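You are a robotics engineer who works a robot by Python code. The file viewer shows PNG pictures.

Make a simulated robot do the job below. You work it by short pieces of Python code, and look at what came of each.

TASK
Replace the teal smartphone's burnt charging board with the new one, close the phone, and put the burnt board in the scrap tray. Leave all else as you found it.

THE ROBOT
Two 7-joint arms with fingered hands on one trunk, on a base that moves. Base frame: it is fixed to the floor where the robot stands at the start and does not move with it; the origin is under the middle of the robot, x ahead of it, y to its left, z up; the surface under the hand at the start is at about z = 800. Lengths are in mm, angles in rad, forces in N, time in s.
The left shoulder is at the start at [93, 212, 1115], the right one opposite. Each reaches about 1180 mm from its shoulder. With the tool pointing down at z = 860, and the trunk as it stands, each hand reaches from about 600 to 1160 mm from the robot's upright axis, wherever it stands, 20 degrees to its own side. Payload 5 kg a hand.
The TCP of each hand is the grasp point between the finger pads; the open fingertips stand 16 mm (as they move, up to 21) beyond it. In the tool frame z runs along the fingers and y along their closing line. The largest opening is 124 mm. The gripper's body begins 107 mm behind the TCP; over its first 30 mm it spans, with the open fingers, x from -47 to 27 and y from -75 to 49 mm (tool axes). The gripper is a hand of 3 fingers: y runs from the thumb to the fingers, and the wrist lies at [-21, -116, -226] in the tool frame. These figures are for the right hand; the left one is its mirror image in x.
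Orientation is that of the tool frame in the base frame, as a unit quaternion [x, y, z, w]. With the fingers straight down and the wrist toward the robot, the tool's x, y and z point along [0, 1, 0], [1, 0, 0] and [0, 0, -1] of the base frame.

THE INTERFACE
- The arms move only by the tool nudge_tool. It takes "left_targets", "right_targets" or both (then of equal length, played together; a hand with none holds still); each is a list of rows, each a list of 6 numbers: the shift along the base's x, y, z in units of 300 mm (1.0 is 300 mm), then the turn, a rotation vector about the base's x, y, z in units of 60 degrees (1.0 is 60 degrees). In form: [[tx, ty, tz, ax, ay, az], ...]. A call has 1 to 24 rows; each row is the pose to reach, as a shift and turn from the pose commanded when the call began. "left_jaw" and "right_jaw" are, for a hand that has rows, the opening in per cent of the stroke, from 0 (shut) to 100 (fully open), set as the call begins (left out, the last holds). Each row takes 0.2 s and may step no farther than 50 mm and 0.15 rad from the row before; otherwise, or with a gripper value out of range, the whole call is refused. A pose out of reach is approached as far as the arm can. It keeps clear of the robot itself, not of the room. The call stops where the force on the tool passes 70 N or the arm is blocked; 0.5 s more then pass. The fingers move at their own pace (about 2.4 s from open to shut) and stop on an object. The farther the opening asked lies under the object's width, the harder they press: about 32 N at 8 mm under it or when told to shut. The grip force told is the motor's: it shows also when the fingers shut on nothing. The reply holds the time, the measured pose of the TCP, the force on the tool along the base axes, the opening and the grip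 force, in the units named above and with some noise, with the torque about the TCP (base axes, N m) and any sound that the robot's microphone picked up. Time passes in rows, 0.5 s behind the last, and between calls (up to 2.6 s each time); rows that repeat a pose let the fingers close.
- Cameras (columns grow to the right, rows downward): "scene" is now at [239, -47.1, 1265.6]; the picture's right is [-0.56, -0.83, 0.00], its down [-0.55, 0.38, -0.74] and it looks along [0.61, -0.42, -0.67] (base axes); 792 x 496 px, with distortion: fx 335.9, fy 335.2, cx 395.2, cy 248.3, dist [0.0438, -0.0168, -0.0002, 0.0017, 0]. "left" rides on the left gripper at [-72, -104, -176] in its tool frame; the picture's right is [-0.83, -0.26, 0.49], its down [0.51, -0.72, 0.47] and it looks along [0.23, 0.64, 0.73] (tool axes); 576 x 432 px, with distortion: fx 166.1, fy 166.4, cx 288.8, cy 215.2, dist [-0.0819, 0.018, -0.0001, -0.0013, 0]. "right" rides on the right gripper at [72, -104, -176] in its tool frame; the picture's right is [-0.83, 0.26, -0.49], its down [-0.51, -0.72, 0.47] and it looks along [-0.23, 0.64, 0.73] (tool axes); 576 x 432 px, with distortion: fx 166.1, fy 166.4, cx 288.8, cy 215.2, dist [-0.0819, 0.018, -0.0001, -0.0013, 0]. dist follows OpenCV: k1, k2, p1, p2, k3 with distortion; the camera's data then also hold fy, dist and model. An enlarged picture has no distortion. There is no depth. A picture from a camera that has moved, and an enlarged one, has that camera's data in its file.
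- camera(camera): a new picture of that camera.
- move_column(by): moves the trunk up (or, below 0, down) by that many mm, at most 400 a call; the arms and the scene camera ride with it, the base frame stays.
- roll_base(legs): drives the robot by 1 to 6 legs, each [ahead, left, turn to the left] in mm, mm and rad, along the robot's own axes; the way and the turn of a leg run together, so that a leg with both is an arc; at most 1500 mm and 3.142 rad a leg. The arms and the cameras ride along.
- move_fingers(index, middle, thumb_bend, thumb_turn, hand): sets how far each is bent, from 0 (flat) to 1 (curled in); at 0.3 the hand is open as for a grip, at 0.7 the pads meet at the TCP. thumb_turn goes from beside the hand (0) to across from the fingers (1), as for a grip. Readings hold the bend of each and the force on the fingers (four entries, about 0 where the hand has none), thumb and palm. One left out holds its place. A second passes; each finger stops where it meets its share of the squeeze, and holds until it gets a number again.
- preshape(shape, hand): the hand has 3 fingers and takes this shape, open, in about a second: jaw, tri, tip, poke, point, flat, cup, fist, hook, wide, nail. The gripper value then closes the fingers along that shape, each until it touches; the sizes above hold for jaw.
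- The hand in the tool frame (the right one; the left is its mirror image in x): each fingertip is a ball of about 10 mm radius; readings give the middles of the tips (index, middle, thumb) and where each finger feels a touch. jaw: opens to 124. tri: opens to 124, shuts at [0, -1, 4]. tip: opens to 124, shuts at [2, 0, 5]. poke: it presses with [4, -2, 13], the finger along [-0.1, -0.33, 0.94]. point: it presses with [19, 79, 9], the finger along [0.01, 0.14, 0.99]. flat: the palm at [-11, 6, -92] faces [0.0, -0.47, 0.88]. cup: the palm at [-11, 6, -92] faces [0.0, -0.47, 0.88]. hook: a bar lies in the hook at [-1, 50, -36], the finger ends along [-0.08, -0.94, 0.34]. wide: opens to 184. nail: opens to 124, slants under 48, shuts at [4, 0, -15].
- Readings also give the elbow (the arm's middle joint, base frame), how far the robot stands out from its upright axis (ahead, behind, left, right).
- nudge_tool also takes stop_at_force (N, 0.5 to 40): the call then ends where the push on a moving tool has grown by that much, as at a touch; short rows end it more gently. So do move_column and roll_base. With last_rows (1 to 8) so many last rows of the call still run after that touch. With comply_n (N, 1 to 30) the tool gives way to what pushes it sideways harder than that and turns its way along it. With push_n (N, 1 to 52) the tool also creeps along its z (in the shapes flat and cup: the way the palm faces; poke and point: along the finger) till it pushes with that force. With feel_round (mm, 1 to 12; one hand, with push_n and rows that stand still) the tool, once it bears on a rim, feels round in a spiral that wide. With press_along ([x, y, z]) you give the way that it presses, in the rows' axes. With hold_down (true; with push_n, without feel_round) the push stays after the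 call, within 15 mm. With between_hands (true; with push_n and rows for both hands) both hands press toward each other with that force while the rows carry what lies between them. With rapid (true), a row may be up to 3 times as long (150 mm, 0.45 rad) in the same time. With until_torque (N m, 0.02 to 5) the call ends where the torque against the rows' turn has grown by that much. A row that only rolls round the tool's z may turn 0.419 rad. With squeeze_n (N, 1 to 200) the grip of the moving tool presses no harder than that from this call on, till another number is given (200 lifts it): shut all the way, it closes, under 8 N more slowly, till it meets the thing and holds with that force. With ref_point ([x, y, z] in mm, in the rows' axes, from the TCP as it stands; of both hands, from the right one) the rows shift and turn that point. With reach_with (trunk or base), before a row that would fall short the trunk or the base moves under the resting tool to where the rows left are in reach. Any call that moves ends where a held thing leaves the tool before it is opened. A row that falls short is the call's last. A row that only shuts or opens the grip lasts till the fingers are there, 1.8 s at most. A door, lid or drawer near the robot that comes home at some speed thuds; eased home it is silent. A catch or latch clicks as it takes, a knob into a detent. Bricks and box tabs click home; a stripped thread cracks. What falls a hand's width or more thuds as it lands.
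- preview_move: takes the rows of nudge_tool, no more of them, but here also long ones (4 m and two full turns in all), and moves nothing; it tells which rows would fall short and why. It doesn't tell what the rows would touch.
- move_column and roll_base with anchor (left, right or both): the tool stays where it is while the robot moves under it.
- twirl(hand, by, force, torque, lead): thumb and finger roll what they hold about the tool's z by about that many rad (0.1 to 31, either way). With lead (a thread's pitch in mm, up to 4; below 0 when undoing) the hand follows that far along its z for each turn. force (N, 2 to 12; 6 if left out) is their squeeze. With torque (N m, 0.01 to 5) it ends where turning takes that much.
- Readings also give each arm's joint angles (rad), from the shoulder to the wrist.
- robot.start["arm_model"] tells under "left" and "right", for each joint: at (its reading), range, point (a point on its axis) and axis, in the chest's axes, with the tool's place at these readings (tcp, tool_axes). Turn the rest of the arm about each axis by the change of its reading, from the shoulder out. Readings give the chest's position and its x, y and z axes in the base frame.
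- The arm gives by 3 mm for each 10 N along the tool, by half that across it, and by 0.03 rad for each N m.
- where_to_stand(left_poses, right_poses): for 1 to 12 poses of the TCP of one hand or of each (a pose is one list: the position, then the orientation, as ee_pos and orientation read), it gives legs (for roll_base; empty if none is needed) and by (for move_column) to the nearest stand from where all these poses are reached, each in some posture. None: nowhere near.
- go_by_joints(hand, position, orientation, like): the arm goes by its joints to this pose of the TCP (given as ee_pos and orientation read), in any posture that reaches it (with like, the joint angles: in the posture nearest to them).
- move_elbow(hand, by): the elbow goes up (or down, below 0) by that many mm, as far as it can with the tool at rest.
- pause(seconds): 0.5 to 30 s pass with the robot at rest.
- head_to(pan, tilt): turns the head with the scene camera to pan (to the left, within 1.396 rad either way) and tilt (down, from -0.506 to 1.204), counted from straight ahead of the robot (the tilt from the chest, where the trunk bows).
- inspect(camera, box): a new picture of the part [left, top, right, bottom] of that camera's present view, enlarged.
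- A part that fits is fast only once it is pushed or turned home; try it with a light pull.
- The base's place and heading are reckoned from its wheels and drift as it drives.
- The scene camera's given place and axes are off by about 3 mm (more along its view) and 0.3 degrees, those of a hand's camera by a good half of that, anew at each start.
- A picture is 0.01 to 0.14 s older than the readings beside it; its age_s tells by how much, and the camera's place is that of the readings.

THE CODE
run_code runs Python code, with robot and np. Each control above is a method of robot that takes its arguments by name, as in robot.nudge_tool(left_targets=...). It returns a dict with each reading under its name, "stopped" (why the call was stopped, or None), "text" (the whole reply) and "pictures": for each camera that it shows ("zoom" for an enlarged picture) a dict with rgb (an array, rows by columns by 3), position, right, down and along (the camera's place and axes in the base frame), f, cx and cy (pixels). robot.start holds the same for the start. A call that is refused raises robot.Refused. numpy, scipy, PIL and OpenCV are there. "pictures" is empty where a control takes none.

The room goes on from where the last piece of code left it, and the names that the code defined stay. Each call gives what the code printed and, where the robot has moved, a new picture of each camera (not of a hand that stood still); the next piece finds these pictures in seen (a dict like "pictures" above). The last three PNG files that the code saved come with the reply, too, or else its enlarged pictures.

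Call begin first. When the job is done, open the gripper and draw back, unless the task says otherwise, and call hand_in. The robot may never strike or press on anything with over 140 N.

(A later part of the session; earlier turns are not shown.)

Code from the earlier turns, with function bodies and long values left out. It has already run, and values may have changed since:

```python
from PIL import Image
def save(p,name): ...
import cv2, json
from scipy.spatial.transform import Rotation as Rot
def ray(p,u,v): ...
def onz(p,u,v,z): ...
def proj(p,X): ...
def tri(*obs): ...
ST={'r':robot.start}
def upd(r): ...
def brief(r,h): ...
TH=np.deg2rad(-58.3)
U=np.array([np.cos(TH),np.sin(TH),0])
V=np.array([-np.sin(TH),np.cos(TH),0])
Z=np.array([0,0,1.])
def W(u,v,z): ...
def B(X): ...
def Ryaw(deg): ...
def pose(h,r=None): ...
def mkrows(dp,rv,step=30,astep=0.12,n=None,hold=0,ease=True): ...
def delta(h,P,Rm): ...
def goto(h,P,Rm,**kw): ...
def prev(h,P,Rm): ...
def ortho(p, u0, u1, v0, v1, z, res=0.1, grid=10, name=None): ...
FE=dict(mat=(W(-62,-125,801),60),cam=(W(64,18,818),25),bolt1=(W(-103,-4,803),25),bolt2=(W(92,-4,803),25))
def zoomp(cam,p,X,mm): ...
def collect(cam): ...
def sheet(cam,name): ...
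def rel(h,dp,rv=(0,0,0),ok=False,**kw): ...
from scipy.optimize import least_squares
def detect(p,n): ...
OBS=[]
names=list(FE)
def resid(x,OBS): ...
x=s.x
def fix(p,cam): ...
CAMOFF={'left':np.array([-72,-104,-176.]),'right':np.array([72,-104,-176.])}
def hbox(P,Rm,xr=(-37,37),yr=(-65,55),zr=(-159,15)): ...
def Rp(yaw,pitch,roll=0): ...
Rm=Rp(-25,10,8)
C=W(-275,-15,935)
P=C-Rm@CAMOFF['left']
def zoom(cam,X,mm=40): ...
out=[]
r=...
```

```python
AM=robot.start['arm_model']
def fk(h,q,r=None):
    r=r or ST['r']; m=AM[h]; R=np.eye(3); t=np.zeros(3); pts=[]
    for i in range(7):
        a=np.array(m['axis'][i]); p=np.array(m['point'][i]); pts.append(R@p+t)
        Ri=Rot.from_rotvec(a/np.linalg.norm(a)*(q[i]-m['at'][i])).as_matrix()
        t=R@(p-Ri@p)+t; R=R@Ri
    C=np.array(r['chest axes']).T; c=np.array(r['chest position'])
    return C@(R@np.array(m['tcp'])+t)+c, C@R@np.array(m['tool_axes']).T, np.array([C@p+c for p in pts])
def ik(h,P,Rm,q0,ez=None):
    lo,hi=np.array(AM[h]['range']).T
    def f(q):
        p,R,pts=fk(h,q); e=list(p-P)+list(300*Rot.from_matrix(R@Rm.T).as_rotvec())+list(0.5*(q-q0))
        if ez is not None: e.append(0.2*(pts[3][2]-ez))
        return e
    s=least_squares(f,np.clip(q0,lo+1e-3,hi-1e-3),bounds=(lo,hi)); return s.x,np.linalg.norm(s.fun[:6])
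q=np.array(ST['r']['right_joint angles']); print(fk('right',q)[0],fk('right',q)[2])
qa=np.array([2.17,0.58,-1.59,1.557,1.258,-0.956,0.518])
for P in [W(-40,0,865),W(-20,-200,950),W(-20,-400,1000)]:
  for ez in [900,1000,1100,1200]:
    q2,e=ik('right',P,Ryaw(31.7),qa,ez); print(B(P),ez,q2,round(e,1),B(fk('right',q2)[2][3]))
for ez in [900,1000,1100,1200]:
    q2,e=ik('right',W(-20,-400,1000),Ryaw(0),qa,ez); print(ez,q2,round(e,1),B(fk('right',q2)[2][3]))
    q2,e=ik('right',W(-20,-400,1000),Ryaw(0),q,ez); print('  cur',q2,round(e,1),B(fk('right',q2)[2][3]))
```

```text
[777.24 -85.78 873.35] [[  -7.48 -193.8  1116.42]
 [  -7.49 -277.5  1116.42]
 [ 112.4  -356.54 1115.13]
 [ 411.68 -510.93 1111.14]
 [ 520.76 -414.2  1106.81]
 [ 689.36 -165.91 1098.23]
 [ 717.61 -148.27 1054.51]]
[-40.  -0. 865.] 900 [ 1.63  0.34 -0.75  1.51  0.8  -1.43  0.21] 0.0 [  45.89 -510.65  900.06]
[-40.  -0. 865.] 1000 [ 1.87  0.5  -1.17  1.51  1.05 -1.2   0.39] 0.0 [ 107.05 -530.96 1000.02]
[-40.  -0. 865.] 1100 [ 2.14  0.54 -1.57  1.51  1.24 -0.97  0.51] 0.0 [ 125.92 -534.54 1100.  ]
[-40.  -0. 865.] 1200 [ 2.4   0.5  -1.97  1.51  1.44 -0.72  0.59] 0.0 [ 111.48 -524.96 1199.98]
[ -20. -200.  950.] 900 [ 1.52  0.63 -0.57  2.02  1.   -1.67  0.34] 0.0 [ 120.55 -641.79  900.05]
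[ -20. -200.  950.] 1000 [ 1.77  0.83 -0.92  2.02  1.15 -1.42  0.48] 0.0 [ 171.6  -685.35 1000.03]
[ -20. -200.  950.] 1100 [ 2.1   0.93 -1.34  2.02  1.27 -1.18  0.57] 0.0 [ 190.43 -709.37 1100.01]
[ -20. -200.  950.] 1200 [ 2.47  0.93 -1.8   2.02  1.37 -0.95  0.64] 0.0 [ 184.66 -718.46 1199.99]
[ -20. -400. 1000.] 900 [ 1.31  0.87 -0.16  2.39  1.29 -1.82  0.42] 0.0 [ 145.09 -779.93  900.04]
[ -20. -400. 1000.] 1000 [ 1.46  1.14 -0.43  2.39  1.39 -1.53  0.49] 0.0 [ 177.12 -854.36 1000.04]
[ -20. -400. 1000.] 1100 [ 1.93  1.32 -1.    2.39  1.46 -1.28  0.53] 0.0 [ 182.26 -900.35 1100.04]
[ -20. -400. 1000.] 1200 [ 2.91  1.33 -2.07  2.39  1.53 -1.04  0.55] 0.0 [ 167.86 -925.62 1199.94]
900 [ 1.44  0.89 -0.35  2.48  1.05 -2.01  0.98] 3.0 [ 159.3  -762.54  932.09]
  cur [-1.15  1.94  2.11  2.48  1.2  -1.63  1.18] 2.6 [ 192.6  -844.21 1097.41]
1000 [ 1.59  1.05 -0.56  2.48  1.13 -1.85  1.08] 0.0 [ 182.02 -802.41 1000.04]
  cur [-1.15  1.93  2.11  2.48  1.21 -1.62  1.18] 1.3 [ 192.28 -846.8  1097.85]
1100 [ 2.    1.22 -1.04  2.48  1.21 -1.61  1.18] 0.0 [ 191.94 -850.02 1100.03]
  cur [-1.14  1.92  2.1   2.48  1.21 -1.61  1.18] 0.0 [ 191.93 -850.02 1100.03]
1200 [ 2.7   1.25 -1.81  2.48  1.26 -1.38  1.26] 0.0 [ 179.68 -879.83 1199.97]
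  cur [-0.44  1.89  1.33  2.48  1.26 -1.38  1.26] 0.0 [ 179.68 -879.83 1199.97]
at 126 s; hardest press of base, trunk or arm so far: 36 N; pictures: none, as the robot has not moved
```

```python
r=rel('right',[0,0,50])
print(r['right_joint angles'])
r=goto('right',W(-30,-200,980),Ryaw(31.7)); print(r['right_joint angles'])
r=goto('right',W(-40,-420,1000),Ryaw(31.7)); print(r['right_joint angles'])
q=np.array(r['right_joint angles'])
qt,e=ik('right',W(-40,-420,1000),Ryaw(31.7),np.array([1.46,1.14,-0.43,2.39,1.39,-1.53,0.49]),980); print(qt,e)
for t in np.linspace(0,1,9):
    p,R,pts=fk('right',q+(qt-q)*t); print(B(p),B(pts[3]),B(pts[5]))
```

```text
t=126.8 stop=None right pos=[776.9 -86.4 925.1] q=[0.486, 0.874, 0.002, 0.002] F=[-0.5 -0.3  0. ] T=[-0.02 -0.03 -0.02] w=19.0 g=0.0 ff=[0.0, 0.0, 0.0, 0.0, 0.0, 0.0]
   bench [-33.54 -17.01 925.1 ] elbow [ 131.13 -551.95 1147.4 ]
[-0.876, 2.559, 1.513, 1.555, 1.346, -0.974, 0.508]
t=128.7 stop=None right pos=[ 623.7 -183.8  979.2] q=[0.49, 0.872, 0.0, 0.001] F=[ 0.2  0.2 -0.1] T=[-0.01  0.01  0.01] w=19.0 g=0.0 ff=[0.1, 0.0, 0.1, 0.0, 0.0, 0.1]
   bench [ -31.18 -198.54  979.2 ] elbow [ 184.98 -708.74 1172.8 ]
[-0.754, 2.211, 1.527, 2.023, 1.37, -1.082, 0.63]
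t=130.9 stop=None right pos=[ 430.9 -293.6  999.5] q=[0.486, 0.874, 0.001, -0.001] F=[-0.3  0.3  0.2] T=[0.03 0.04 0.01] w=19.1 g=0.1 ff=[0.0, 0.0, 0.0, 0.1, 0.1, 0.1]
   bench [ -39.07 -420.27  999.5 ] elbow [ 169.65 -928.23 1148.5 ]
[-0.679, 1.747, 1.59, 2.452, 1.504, -1.164, 0.569]
[ 1.38  1.11 -0.31  2.45  1.4  -1.6   0.52] 0.00022000125942050694
[ -38.51 -420.79  999.38] [ 171.32 -930.42 1149.52] [ -16.65 -536.35 1224.94]
[   2.21 -450.4  1003.65] [ 156.75 -969.42 1150.48] [   2.2  -562.28 1232.11]
[  31.28 -477.5  1004.1 ] [  143.14 -1000.95  1133.17] [  19.41 -587.43 1233.19]
[  47.03 -496.25  999.69] [  133.49 -1019.21  1101.79] [  32.68 -606.74 1228.36]
[  49.58 -502.31  992.26] [  129.86 -1020.11  1062.67] [  40.23 -615.65 1219.8 ]
[  40.11 -494.38  985.6 ] [  133.07 -1001.82  1023.49] [  40.48 -611.42 1211.45]
[  20.33 -474.62  983.57] [ 142.51 -965.13  992.19] [  31.74 -594.23 1207.78]
[  -7.44 -447.89  988.42] [ 156.2  -913.41  975.93] [  12.4  -567.26 1212.18]
[ -40. -420. 1000.] [ 171.06 -852.17  980.  ] [ -18.6  -535.8  1225.48]
at 131 s; hardest press of base, trunk or arm so far: 36 N; pictures: scene, right
```

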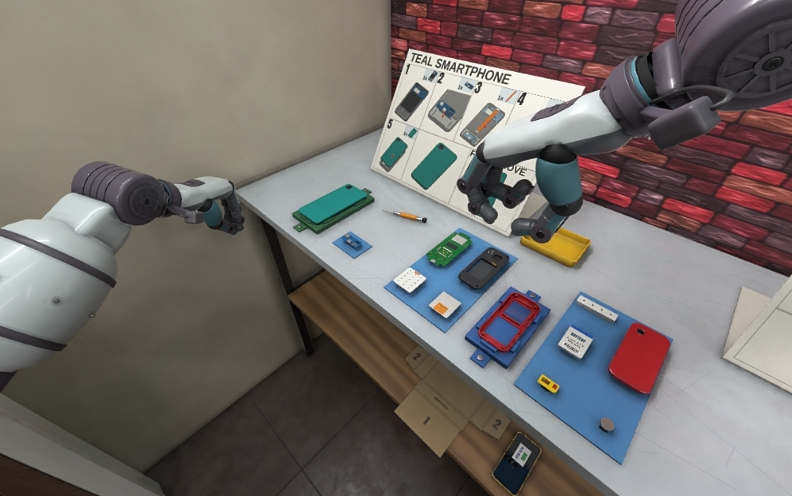

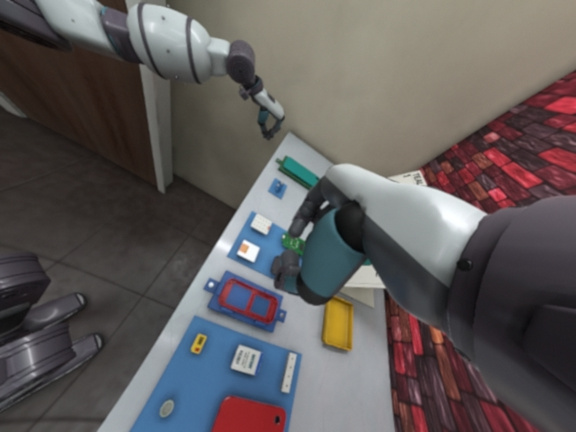

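```python
qt,e=ik('right',W(-40,-380,1000),Ryaw(31.7),np.array([2.3,1.3,-1.4,2.39,1.46,-1.2,0.53]),1150); print(qt,e)
ok=True
for t in np.linspace(0,1,11):
    p,R,pts=fk('right',q+(qt-q)*t); print(B(p),B(pts[3]),B(pts[5]))
```

```text
[ 2.37  1.29 -1.47  2.39  1.46 -1.18  0.61] 0.00016139720741377545
[ -38.51 -420.79  999.38] [ 171.32 -930.42 1149.52] [ -16.65 -536.35 1224.94]
[ -10.82 -436.05 1001.93] [ 160.81 -957.16 1160.59] [  -1.95 -550.75 1228.81]
[  11.39 -450.05 1002.56] [ 150.74 -981.62 1157.77] [  13.65 -566.32 1228.8 ]
[  25.38 -459.08 1000.53] [ 143.57 -998.95 1143.84] [  27.34 -579.13 1224.79]
[  30.01 -460.33  996.56] [  140.97 -1005.72  1123.44] [  36.96 -585.51 1217.9 ]
[  25.55 -452.96  992.42] [  143.57 -1000.44  1102.39] [  41.01 -583.15 1210.41]
[  13.45 -438.5   989.89] [ 150.84 -983.86 1086.63] [  38.61 -571.91 1205.01]
[  -3.57 -420.29  989.86] [ 161.15 -958.85 1081.28] [  29.72 -553.84 1203.79]
[ -21.54 -402.3   992.03] [ 172.04 -929.94 1089.75] [  15.39 -532.53 1207.4 ]
[ -35.45 -388.04  995.52] [ 180.64 -902.63 1113.13] [  -1.94 -512.02 1215.1 ]
[ -40. -380. 1000.] [ 184.07 -882.51 1149.99] [ -18.6  -495.8  1225.48]
at 131 s; hardest press of base, trunk or arm so far: 36 N; pictures: none, as the robot has not moved
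```

```python
r=upd(robot.go_by_joints(hand='right',position=W(-40,-380,1000).tolist(),orientation=Rot.from_matrix(Ryaw(31.7)).as_quat().tolist(),like=qt.tolist())); brief(r,'right'); print(r['right_joint angles'],B(r['right_elbow']))
assert not r['stopped']
r=goto('right',W(-30,-250,980),Ryaw(31.7)); print(r['right_joint angles'])
r=goto('right',W(-30,-100,930),Ryaw(31.7)); print(r['right_joint angles'])
prev('right',W(0,0,825),Ryaw(31.7))
prev('right',W(0,140,825),Ryaw(31.7))
```

```text
t=141.2 stop=None right pos=[ 464.5 -273.1 1000.1] q=[0.488, 0.873, 0.001, -0.001] F=[0.1 0.8 0.2] T=[-0.01  0.01 -0.01] w=19.1 g=0.0 ff=[0.1, 0.0, 0.0, 0.0, 0.0, 0.0]
[2.264, 1.29, -1.363, 2.386, 1.45, -1.206, 0.604] [ 185.24 -880.15 1138.5 ]
t=142.7 stop=None right pos=[ 580.6 -208.3  978.6] q=[0.487, 0.873, -0.002, -0.001] F=[1.2 0.9 0.3] T=[ 0.01  0.   -0.03] w=19.1 g=0.0 ff=[0.1, 0.0, 0.0, 0.0, 0.1, 0.1]
   bench [ -32.98 -248.08  978.6 ] elbow [ 192.62 -749.07 1140.6 ]
[2.244, 1.019, -1.442, 2.133, 1.342, -1.171, 0.62]
t=144.3 stop=None right pos=[ 708.2 -133.5  929.2] q=[0.487, 0.873, -0.002, -0.001] F=[-0.2 -0.7 -0.4] T=[-0.03  0.05 -0.01] w=19.1 g=0.0 ff=[0.0, 0.0, 0.0, 0.1, 0.0, 0.0]
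   bench [ -29.57 -100.21  929.2 ] elbow [ 165.66 -619.35 1119.9 ]
[2.169, 0.744, -1.484, 1.785, 1.26, -1.091, 0.557]
every row is in reach
right fingertips at the last pose, as now bent (base frame): [[823.0, -93.0, 842.0], [812.0, -121.0, 884.0], [790.0, -116.0, 844.0]]
every row is in reach
right fingertips at the last pose, as now bent (base frame): [[942.0, -19.0, 842.0], [931.0, -47.0, 884.0], [909.0, -42.0, 844.0]]
at 144 s; hardest press of base, trunk or arm so far: 36 N; pictures: scene, right
```

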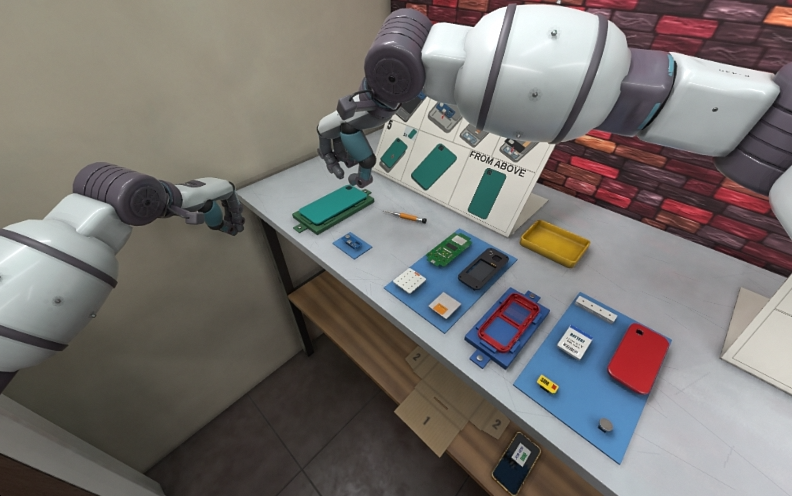

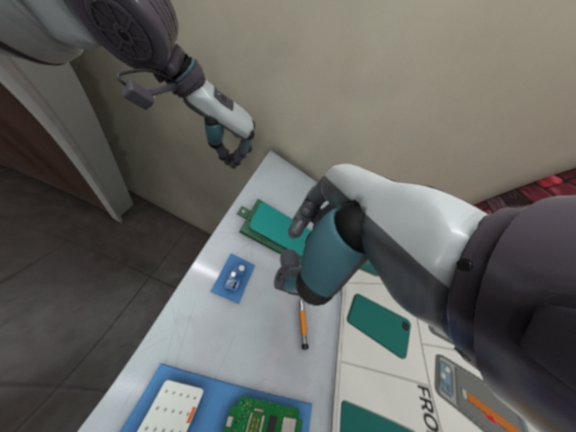

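```python
views=sorted({(o[0],o[1]) for o in OBS})
def resid2(x):
    out=[]
    for cam,i,n,o,Rc,dc,a in OBS:
        if (cam,i,n) in [('right',3,'mat'),('left',0,'mat'),('left',2,'bolt2'),('left',3,'bolt2'),('left',4,'bolt2'),('left',6,'bolt2')]: continue
        k=0 if cam=='right' else 6; e6=x[24+6*views.index((cam,i)):][:6]
        o2=o+Rc@x[k:k+3]+e6[:3]; d=Rot.from_rotvec(e6[3:]/1000).apply(Rc@Rot.from_rotvec(x[k+3:k+6]/1000).apply(dc))
        X=x[12+3*names.index(n):][:3]; e=X-o2; out+=list((e-d*(e@d))/0.12)
    out+=list(x[0:3]/1.7)+list(x[3:6]/3)+list(x[6:9]/1.7)+list(x[9:12]/3)
    E=x[24:].reshape(-1,6); out+=list((E[:,:3]/0.6).ravel())+list((E[:,3:]/2.5).ravel()); out.append((x[20]-x[23])/0.2)
    return np.array(out)
s2=least_squares(resid2,np.r_[x[:24],np.zeros(6*len(views))],loss='soft_l1'); x2=s2.x
print(x2[:6],x2[6:12],s2.cost); LM0={n:B(x2[12+3*i:][:3]) for i,n in enumerate(names)}; print(LM0)
print(x2[24:].reshape(-1,6))
HE={'right':x2[:6].copy(),'left':x2[6:12].copy()}
mid=(LM0['bolt1']+LM0['bolt2'])/2; dd=LM0['bolt2']-LM0['bolt1']; an=np.arctan2(dd[1],dd[0]); print(np.degrees(an))
Rz=Rot.from_euler('z',-an).as_matrix()
LM={n:Rz@(LM0[n]-[mid[0],mid[1],0]) for n in LM0}; print(LM)
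r=goto('right',W(95,10,920),Ryaw(31.7),hold=2)
def look(cam):
    p=robot.camera(camera=cam)['pictures'][cam]; out={}
    for n,(X,mm) in FE.items():
        z=fix(zoomp(cam,p,X,mm),cam)
        if z is None: continue
        q=detect(z,n)
        if q is None: continue
        o=z['position']; d=q[0]-o; out[n]=(o,d/np.linalg.norm(d))
        print(cam,n,B(o+d*(LM[n][2]-o[2])/d[2]),LM[n])
    return out
FE['mat']=(W(-59,-125,803),60); FE['cam']=(W(59,22,823),25); FE['bolt1']=(W(-103,0,807),25); FE['bolt2']=(W(94,1,807),25)
LR=look('right'); LL=look('left'); LS=look('scene')
```

```text
[ 0.93  0.43  2.23 -0.12  0.3  -1.42] [-1.32 -0.95  0.18  2.03 -2.11  0.42] 14.599979835783332
{'mat': array([ -59.31, -125.48,  802.77]), 'cam': array([ 58.99,  21.99, 822.88]), 'bolt1': array([-103.51,   -0.32,  806.85]), 'bolt2': array([ 93.5 ,   1.22, 806.85])}
[[ 0.11  0.39  0.12  0.07 -1.42 -0.23]
 [ 0.39 -0.07 -1.01  1.15 -0.38 -1.27]
 [-0.15 -0.07 -0.56  0.33  1.35  1.36]
 [-0.27  0.15 -0.08  0.65  1.43  0.77]
 [-0.19  0.03  0.25 -0.2   0.65 -0.21]
 [ 0.37 -0.18  0.52 -0.34 -4.16 -0.42]
 [ 0.03 -0.06  0.46 -1.01 -0.98 -0.19]
 [-0.07 -0.79  0.22 -1.81 -0.23 -1.66]
 [-0.06  0.12 -0.33  1.31 -0.11  1.61]
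 [ 0.18  0.41 -0.04  0.74 -0.09 -0.49]
 [-0.3   0.09 -0.11  0.33  1.6   0.33]
 [ 0.1   0.29  0.2   0.55 -0.52  1.24]
 [-0.09 -0.49  0.01 -1.11  1.46 -2.  ]
 [ 0.02 -0.08 -0.07 -0.1   0.03  1.3 ]]
0.44832874718352345
{'mat': array([ -55.29, -125.5 ,  802.77]), 'cam': array([ 64.16,  21.04, 822.88]), 'bolt1': array([-98.51,  -0.  , 806.85]), 'bolt2': array([ 98.51,   0.  , 806.85])}
t=146.2 stop=None right pos=[ 866.6 -184.9  922. ] q=[0.486, 0.874, 0.003, 0.001] F=[0.5 0.  0.5] T=[0.   0.02 0.  ] w=19.1 g=0.1 ff=[0.1, 0.0, 0.0, 0.0, 0.0, 0.0]
   bench [ 97.4    7.55 922.  ] elbow [ 134.26 -551.06 1110.4 ]
right mat [ -59.2  -125.86  802.77] [ -55.29 -125.5   802.77]
right cam [ 59.07  21.17 822.88] [ 64.16  21.04 822.88]
right bolt1 [-103.     -0.82  806.85] [-98.51  -0.   806.85]
right bolt2 [ 93.48   0.28 806.85] [ 98.51   0.   806.85]
left cam [ 59.24  21.57 822.88] [ 64.16  21.04 822.88]
left bolt1 [-103.26   -0.64  806.85] [-98.51  -0.   806.85]
scene mat [ -59.22 -133.43  802.77] [ -55.29 -125.5   802.77]
at 146 s; hardest press of base, trunk or arm so far: 36 N; pictures: scene, right, 191_zoom.png, 192_zoom.png, 193_zoom.png
```

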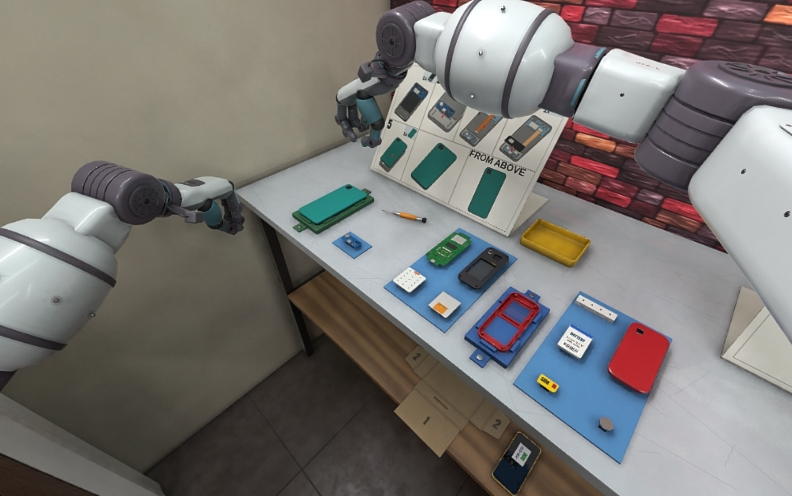

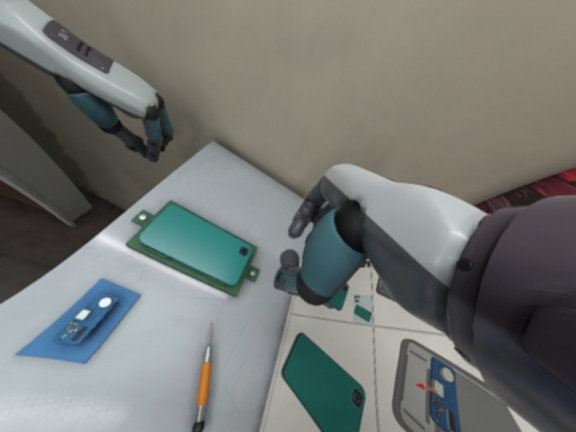

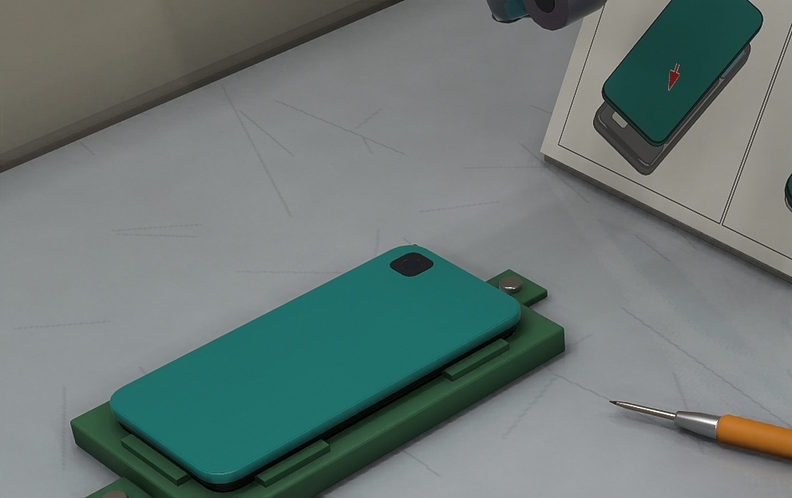

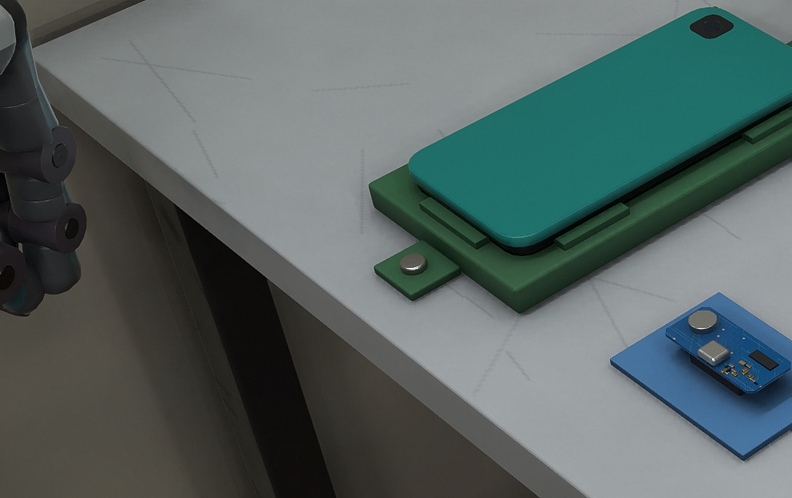

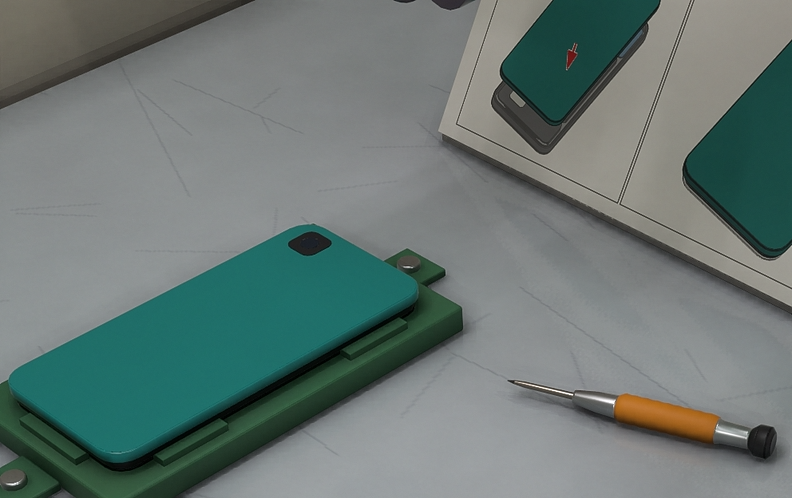

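```python
O=W(-4.8,-0.15,0); TH=TH+np.deg2rad(0.38); U=np.array([np.cos(TH),np.sin(TH),0]); V=np.array([-np.sin(TH),np.cos(TH),0])
YAW=np.degrees(TH)+90; print(YAW)
FE={n:(W(*LM[n]),FE[n][1]) for n in FE}
def elev(p,axis,c,a0,a1,z0,z1,res=0.1,grid=5,name=None):
    # vertical plane; axis 'u': plane u=c, a=v (left); axis 'v': plane v=c, a=u (rightwards)
    zs=np.arange(z1,z0,-res); As=np.arange(a1,a0,-res) if axis=='u' else np.arange(a0,a1,res)
    aa,zz=np.meshgrid(As,zs)
    X=O+zz[...,None]*Z+(c*U+aa[...,None]*V if axis=='u' else c*V+aa[...,None]*U)
    d=X-p['position']; cc=np.stack([d@p['right'],d@p['down'],d@p['along']],-1)
    im=cv2.remap(p['rgb'],(p['cx']+p['f']*cc[...,0]/cc[...,2]).astype(np.float32),(p['cy']+p['f']*cc[...,1]/cc[...,2]).astype(np.float32),cv2.INTER_CUBIC)
    ov=im.copy()
    gz=np.arange(np.ceil(z0/grid)*grid,z1,grid); ga=np.arange(np.ceil(a0/grid)*grid,a1,grid)
    px=lambda a:int(round(((a1-a) if axis=='u' else (a-a0))/res))
    for z in gz: cv2.line(ov,(0,int(round((z1-z)/res))),(im.shape[1],int(round((z1-z)/res))),(255,255,0),1)
    for a in ga: cv2.line(ov,(px(a),0),(px(a),im.shape[0]),(255,255,0),1)
    im=cv2.addWeighted(im,0.8,ov,0.2,0)
    for z in gz: cv2.putText(im,f'{z:g}',(2,int(round((z1-z)/res))-2),0,0.4,(255,255,0),1)
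    for a in ga: cv2.putText(im,f'{a:g}',(px(a)+2,12),0,0.4,(255,255,0),1)
    if name: Image.fromarray(im).save(name)
    return im
REF={}
REF['closed_scene']=zoom('scene',W(0,0,820),mm=60)
REF['closed_left']=zoom('left',W(-60,0,818),mm=40)
REF['closed_right']=zr=zoom('right',W(0,0,822),mm=115)
ortho(zr,-100,100,-55,55,822.5,res=0.2,grid=10,name='o1.png')
elev(REF['closed_left'],'u',-74,-55,55,795,840,res=0.1,name='o2.png')
save(REF['closed_left'],'o3.png')
```

```text
32.080000000000005
at 146 s; hardest press of base, trunk or arm so far: 36 N; pictures: o1.png, o2.png, o3.png
```

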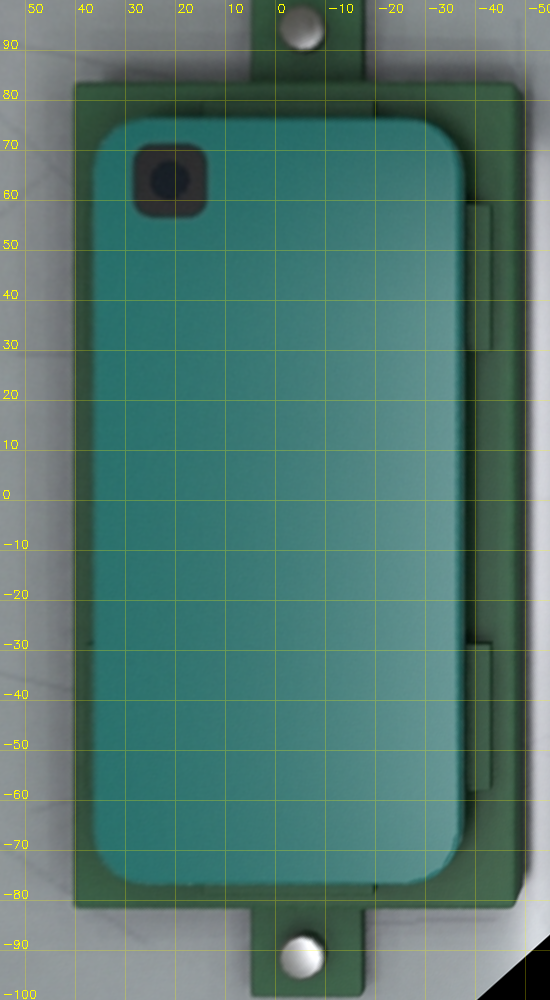

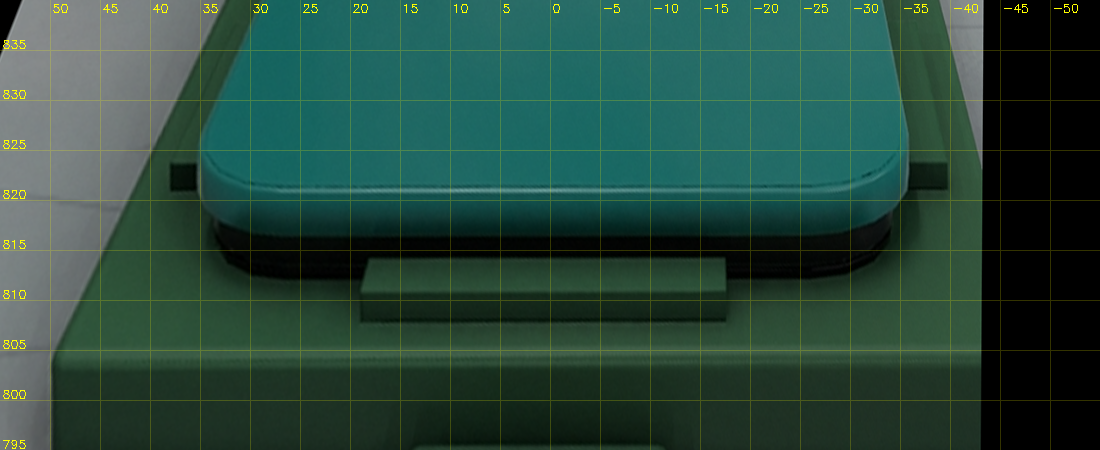

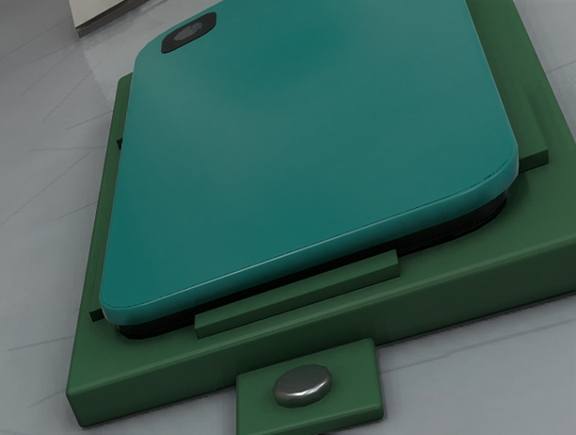

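```python
RW=Ryaw(YAW)
r=goto('right',W(0,-150,960),RW)
r=goto('right',W(-60,-340,1000),RW)
r=goto('left',W(-220,70,900),Ryaw(-15),step=20)
r=goto('left',W(-100,20,900),Ryaw(10),jaw=78,step=20)
r=goto('left',W(0,0,880),RW,step=20,hold=2)
print(r['left_fingertips'],r['left_joint angles'])
def tips(h,r=None):
    r=r or ST['r']; p,Rm=pose(h,r); return np.array([B(p+Rm@np.array(t)) for t in r[h+'_fingertips']])
print(tips('left'))
```

```text
t=148.1 stop=None right pos=[ 680.6 -181.6  959.1] q=[0.486, 0.874, 0.0, 0.003] F=[ 0.1 -0.6  0.3] T=[0.   0.01 0.  ] w=19.1 g=0.1 ff=[0.0, 0.1, 0.0, 0.0, 0.0, 0.0]
   bench [   0.66 -148.83  959.1 ] elbow [ 181.21 -677.2  1134.3 ]
t=150.1 stop=None right pos=[ 487.8 -230.8  999.9] q=[0.483, 0.875, -0.001, -0.001] F=[-0.3 -0.3  0.1] T=[ 0.01  0.03 -0.01] w=19.1 g=0.1 ff=[0.0, 0.0, 0.0, 0.0, 0.1, 0.0]
   bench [ -60.05 -338.32  999.9 ] elbow [ 193.63 -822.71 1144.4 ]
t=152.0 stop=None left pos=[750.1 121.4 900.4] q=[0.792, 0.61, 0.002, 0.001] F=[-0.5 -0.1 -0.1] T=[0.01 0.   0.01] w=0.0 g=31.7 ff=[0.0, 0.0, 0.0, 0.0, 0.1, 0.1]
   bench [-219.16   70.98  900.4 ] elbow [-692.17 -121.61  931.1 ]
t=153.9 stop=None left pos=[770.2  -7.6 900.8] q=[0.645, 0.764, -0.003, -0.002] F=[ 0.1 -0.2  0.1] T=[0.02 0.   0.01] w=94.9 g=0.0 ff=[0.1, 0.0, 0.1, 0.0, 0.0, 0.0]
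   bench [-99.18  19.5  900.8 ] elbow [-554.75 -125.48  925.7 ]
t=156.0 stop=None left pos=[ 804.1 -100.7  879.8] q=[0.483, 0.876, 0.001, 0.001] F=[ 0.6 -0.4  0.4] T=[ 0.   -0.01  0.02] w=95.0 g=0.1 ff=[0.0, 0.0, 0.0, 0.1, 0.1, 0.0]
   bench [ -2.29  -1.22 879.8 ] elbow [-442.04 -150.34  968.1 ]
[[-9.2, 58.0, 4.6], [16.3, 57.7, 5.0], [0.0, -57.9, 3.4]] [1.808, 0.159, -1.026, 1.356, 0.407, -1.854, 1.347]
[[  6.73  56.82 875.36]
 [-18.77  56.44 874.94]
 [ -2.11 -59.11 876.24]]
at 156 s; hardest press of base, trunk or arm so far: 36 N; pictures: scene, right, left
```

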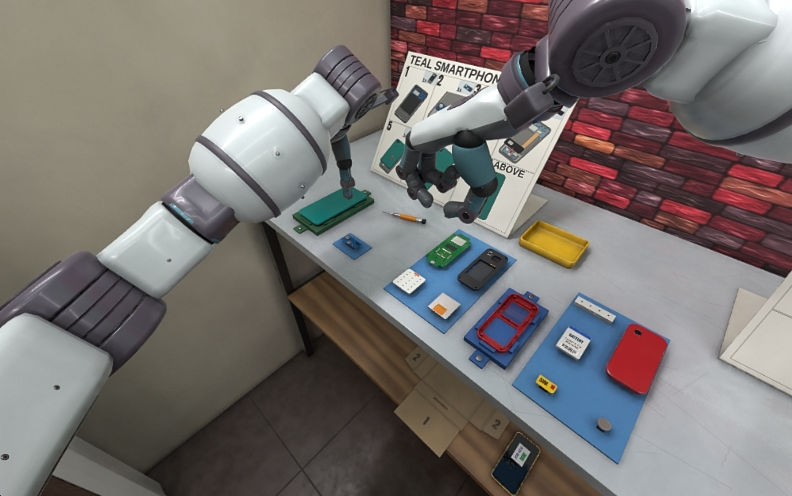

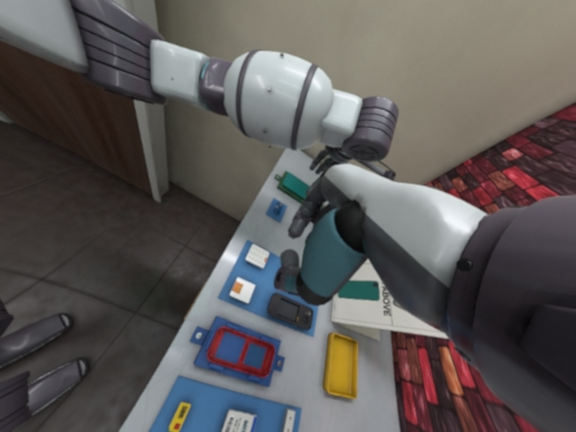

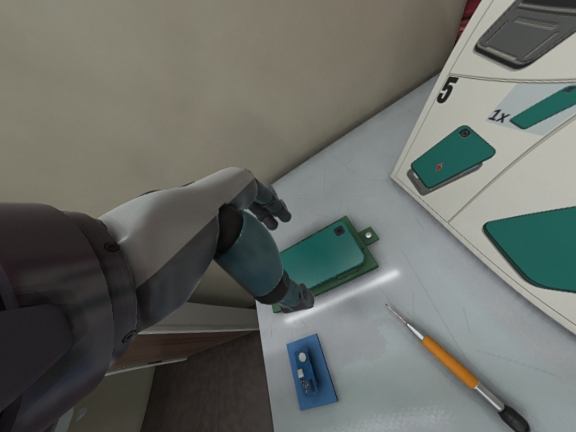

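```python
RLC=Rot.from_rotvec(U*np.deg2rad(0.7)).as_matrix()@RW
r=goto('left',W(2.5,0,845),RLC,step=10,hold=3,jaw=67)
r=goto('left',W(2.5,0,845),RLC,hold=2)
print(r['left_fingertips']); print(tips('left'))
z1=zoom('scene',W(0,0,825),mm=60); z2=zoom('left',W(0,0,825),mm=80)
```

```text
t=157.4 stop=None left pos=[ 808.8 -105.7  844.8] q=[0.483, 0.876, 0.005, 0.003] F=[0.4 0.8 0.3] T=[ 0.    0.04 -0.02] w=85.2 g=0.0 ff=[0.0, 0.0, 0.0, 0.0, 0.0, 0.1]
   bench [  4.44   0.11 844.8 ] elbow [-444.27 -153.9   955.6 ]
t=158.1 stop=None left pos=[ 808.4 -103.3  844.3] q=[0.488, 0.873, 0.005, 0.004] F=[-0.2 -0.4  0.5] T=[ 0.04 -0.01  0.01] w=85.2 g=0.0 ff=[0.0, 0.0, 0.1, 0.1, 0.0, 0.1]
   bench [  2.19   1.04 844.3 ] elbow [-445.77 -153.66  949.8 ]
[[-9.2, 52.1, 4.8], [16.1, 50.7, 5.2], [0.2, -52.3, 3.4]]
[[ 11.85  53.12 840.18]
 [-13.46  51.94 839.71]
 [  1.56 -51.21 840.24]]
at 158 s; hardest press of base, trunk or arm so far: 36 N; pictures: scene, left, 210_zoom.png, 212_zoom.png
```

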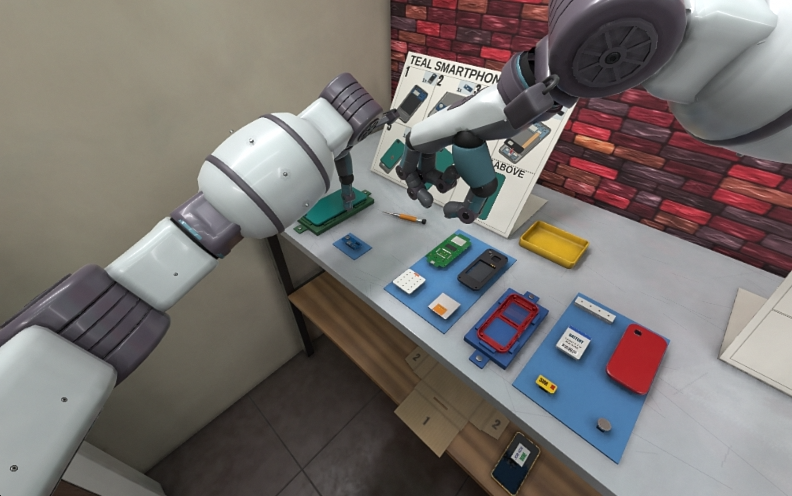

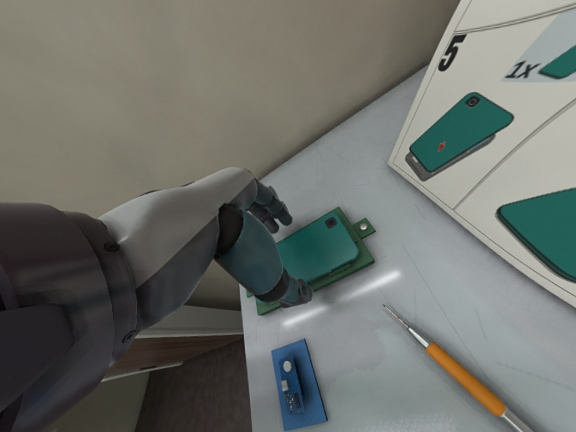

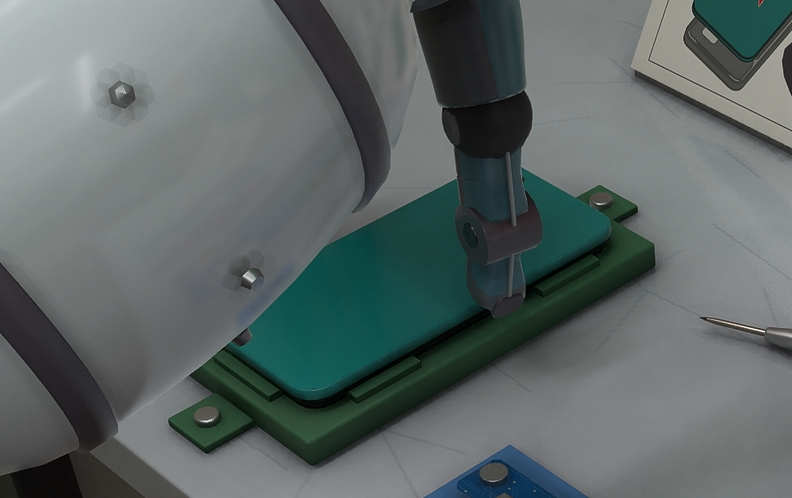

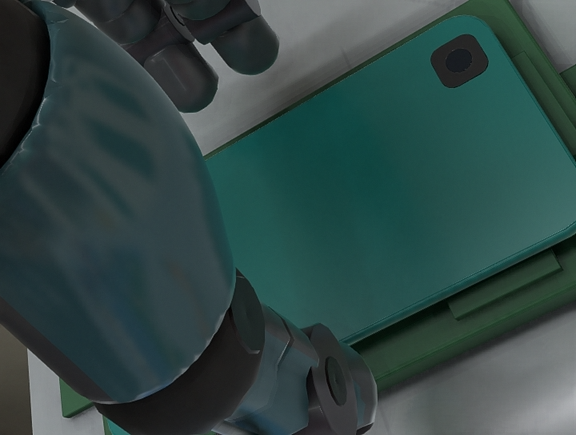

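```python
def rvec(h,r=None,ref=None):
    p,Rm=pose(h,r); v=np.degrees(Rot.from_matrix(Rm@(RW if ref is None else ref).T).as_rotvec()); return np.array([v@U,v@V,v[2]])
for i in range(5):
    r=upd(robot.pause(seconds=0.5)); print(B(r['left_ee_pos']),rvec('left'),B(r['right_ee_pos']),rvec('right'))
```

```text
[  2.19   1.04 844.4 ] [ 0.72 -0.12 -0.49] [ -60.33 -338.96 1000.7 ] [-0.16  0.04  0.12]
[  2.19   1.04 844.4 ] [ 0.72 -0.12 -0.49] [ -60.33 -338.96 1000.7 ] [-0.16  0.04  0.12]
[  2.19   1.04 844.4 ] [ 0.72 -0.12 -0.49] [ -60.33 -338.96 1000.7 ] [-0.16  0.04  0.12]
[  2.19   1.04 844.4 ] [ 0.72 -0.12 -0.49] [ -60.33 -338.96 1000.7 ] [-0.16  0.04  0.12]
[  2.19   1.04 844.4 ] [ 0.72 -0.12 -0.49] [ -60.33 -338.96 1000.7 ] [-0.16  0.04  0.12]
at 161 s; hardest press of base, trunk or arm so far: 36 N; pictures: scene
```

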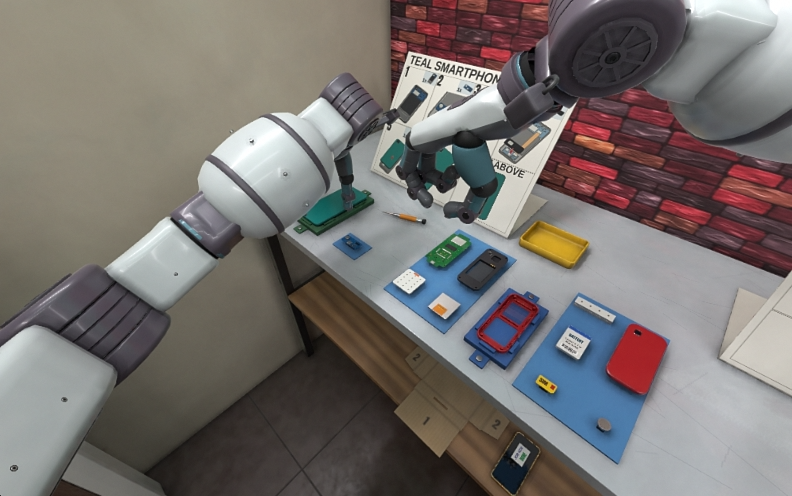

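```python
def relb(h,du,dv,dz,rv=(0,0,0),**kw):
    return rel(h,du*U+dv*V+dz*Z,np.deg2rad(rv[0]*U+rv[1]*V+rv[2]*Z),**kw)
r=relb('left',0,-0.8,-8,rv=(0,0,0.3),n=4)
r=relb('left',0,0,-12,n=12,stop_at_force=3)
print(tips('left'),rvec('left'))
z1=zoom('scene',W(0,0,825),mm=60); z2=zoom('left',W(0,0,825),mm=80)
```

```text
t=161.7 stop=None left pos=[ 807.9 -103.8  838.8] q=[0.484, 0.875, 0.006, 0.002] F=[ 0.4 -0.6 -0.6] T=[-0.01 -0.01 -0.01] w=85.2 g=0.0 ff=[0.1, 0.1, 0.0, 0.0, 0.0, 0.0]
   bench [  2.35   0.35 838.8 ] elbow [-448.75 -154.27  944.2 ]
t=164.3 stop=None left pos=[ 807.7 -102.5  826.3] q=[0.484, 0.875, 0.005, 0.003] F=[0.2 0.3 0.4] T=[-0.02  0.01  0.01] w=85.2 g=0.1 ff=[0.0, 0.0, 0.0, 0.1, 0.1, 0.0]
   bench [  1.14   0.88 826.3 ] elbow [-449.74 -157.55  943.2 ]
[[ 10.33  53.03 822.11]
 [-14.97  51.63 821.68]
 [  0.97 -51.38 822.29]] [ 0.67 -0.02  0.02]
at 164 s; hardest press of base, trunk or arm so far: 36 N; pictures: scene, left, 223_zoom.png, 225_zoom.png
```

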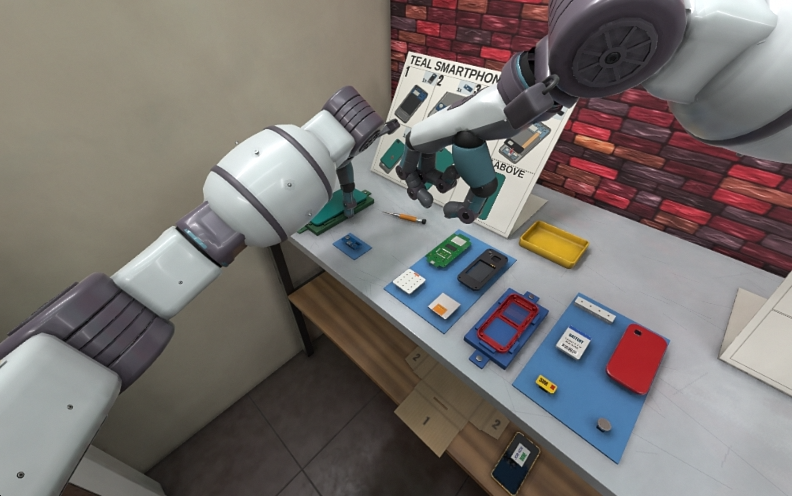

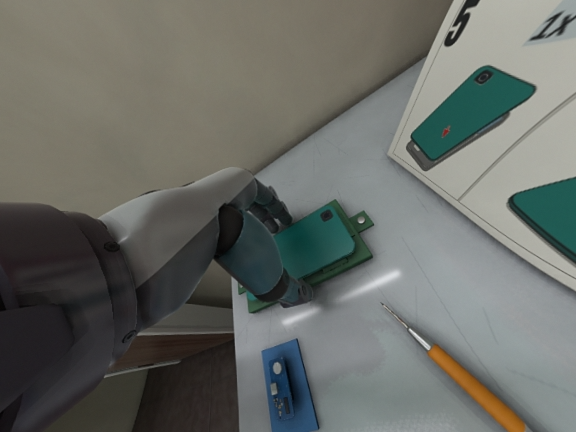

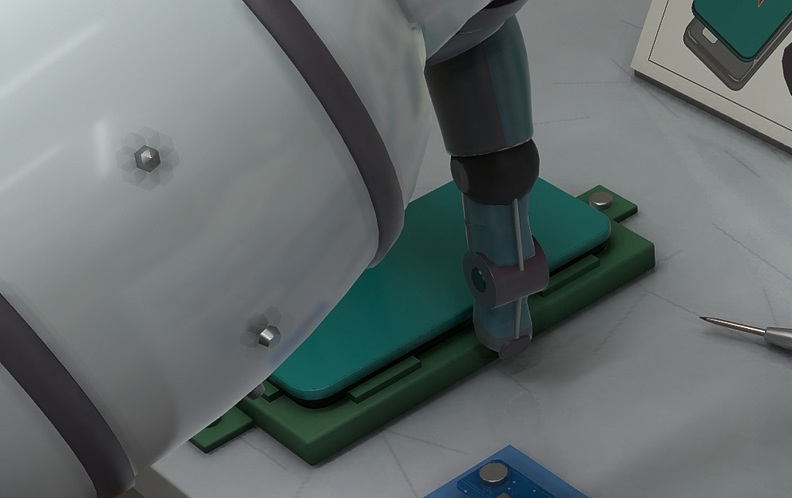

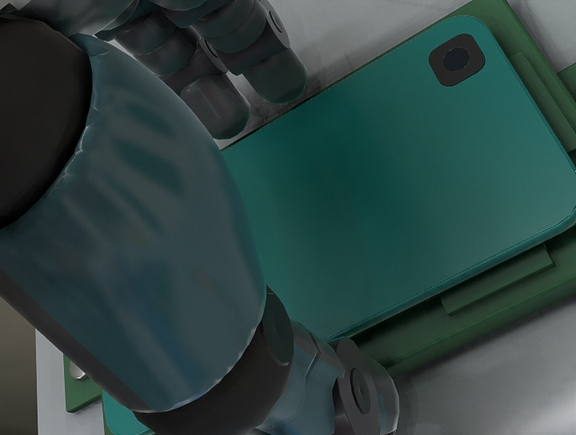

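```python
r=relb('left',0,0,-4,n=8,stop_at_force=2.5)
print(tips('left'),rvec('left'))
r=upd(robot.pause(seconds=1)); print(r['left_mean force'],r['left_finger forces'],B(r['left_ee_pos'])); print([l for l in r['text'].split('\n') if 'touch' in l])
```

```text
t=166.3 stop=stopped in row 7 (left hand): the force on the tool changed by as much as was asked; the commanded pose now lies on the row's line, as far along as the tool got left pos=[ 805.6 -103.9  825.6] q=[0.484, 0.875, 0.005, 0.003] F=[-0.7 -0.4  2.3] T=[-0.04  0.04 -0.01] w=78.2 g=3.2 ff=[0.9, 0.5, 0.0, 0.1, 1.2, 0.0]
   bench [  1.22  -1.65 825.6 ] elbow [-447.56 -157.26  941.  ]
[[  9.9   46.51 821.66]
 [-14.8   48.5  821.08]
 [  0.84 -50.9  821.23]] [ 0.67 -0.02  0.02]
[-0.39, -0.52, 1.61] [0.2, 0.3, 0.0, 0.1, 1.2, 0.0] [  1.56   0.03 825.3 ]
['left_touch: [-, -, [0.4, -46.5, 12.0]]']
at 167 s; hardest press of base, trunk or arm so far: 36 N; pictures: scene, left
```

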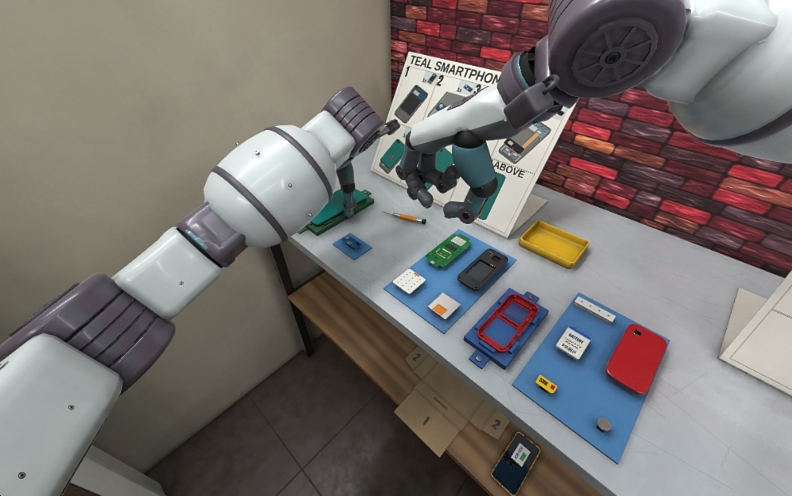

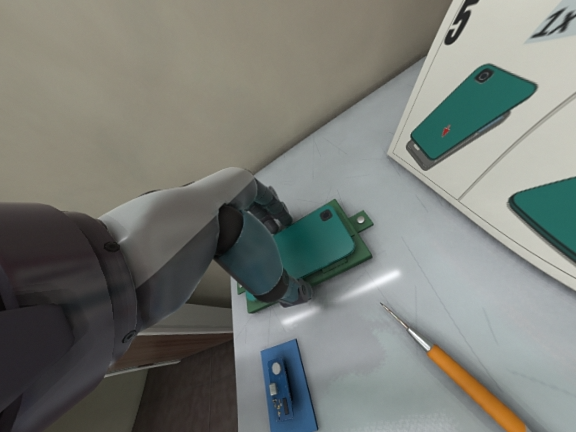

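```python
def touch(h,r=None):
    r=r or ST['r']; p,Rm=pose(h,r); t=r.get(h+'_touch')
    if t is None: return None
    return [None if (x is None or isinstance(x,str)) else B(p+Rm@np.array(x,float)).round(1).tolist() for x in t]
r=relb('left',0.5,0,2.3,n=2,hold=1); print(tips('left'))
r=relb('left',0,0,0,n=10,jaw=40,squeeze_n=20)
print(tips('left'),rvec('left'),r.get('left_touch'),touch('left'),r.get('left_mean force'))
z1=zoom('scene',W(0,0,825),mm=60); z2=zoom('left',W(0,0,825),mm=80)
```

```text
t=168.4 stop=None left pos=[ 808.  -104.   825.3] q=[0.483, 0.875, 0.005, 0.003] F=[0.5 0.1 0.6] T=[ 0.02 -0.01  0.01] w=83.2 g=0.1 ff=[0.0, 0.1, 0.0, 0.1, 0.1, 0.0]
   bench [  2.58   0.33 825.3 ] elbow [-446.44 -159.62  942.  ]
[[ 11.17  50.9  821.19]
 [-13.43  51.86 820.59]
 [  2.79 -52.62 820.68]]
t=171.2 stop=None left pos=[ 808.  -103.7  825.4] q=[0.484, 0.875, 0.005, 0.004] F=[2.4 0.5 0.8] T=[ 0.02 -0.01 -0.11] w=67.8 g=20.3 ff=[13.2, 7.9, 0.0, 0.0, 19.2, 0.0]
   bench [  2.32   0.49 825.4 ] elbow [-446.44 -159.62  942.  ]
[[  9.81  43.26 820.76]
 [-13.09  46.05 820.24]
 [  1.94 -44.47 822.13]] [ 0.72 -0.12  0.02] [[-8.4, 35.6, 4.6], [21.0, 45.7, 16.0], [0.1, -37.8, 4.9]] [[10.7, 36.2, 821.3], [-18.7, 46.4, 809.9], [2.2, -37.2, 820.0]] [2.18, 1.09, 1.24]
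at 171 s; hardest press of base, trunk or arm so far: 36 N; pictures: scene, left, 233_zoom.png, 235_zoom.png
```

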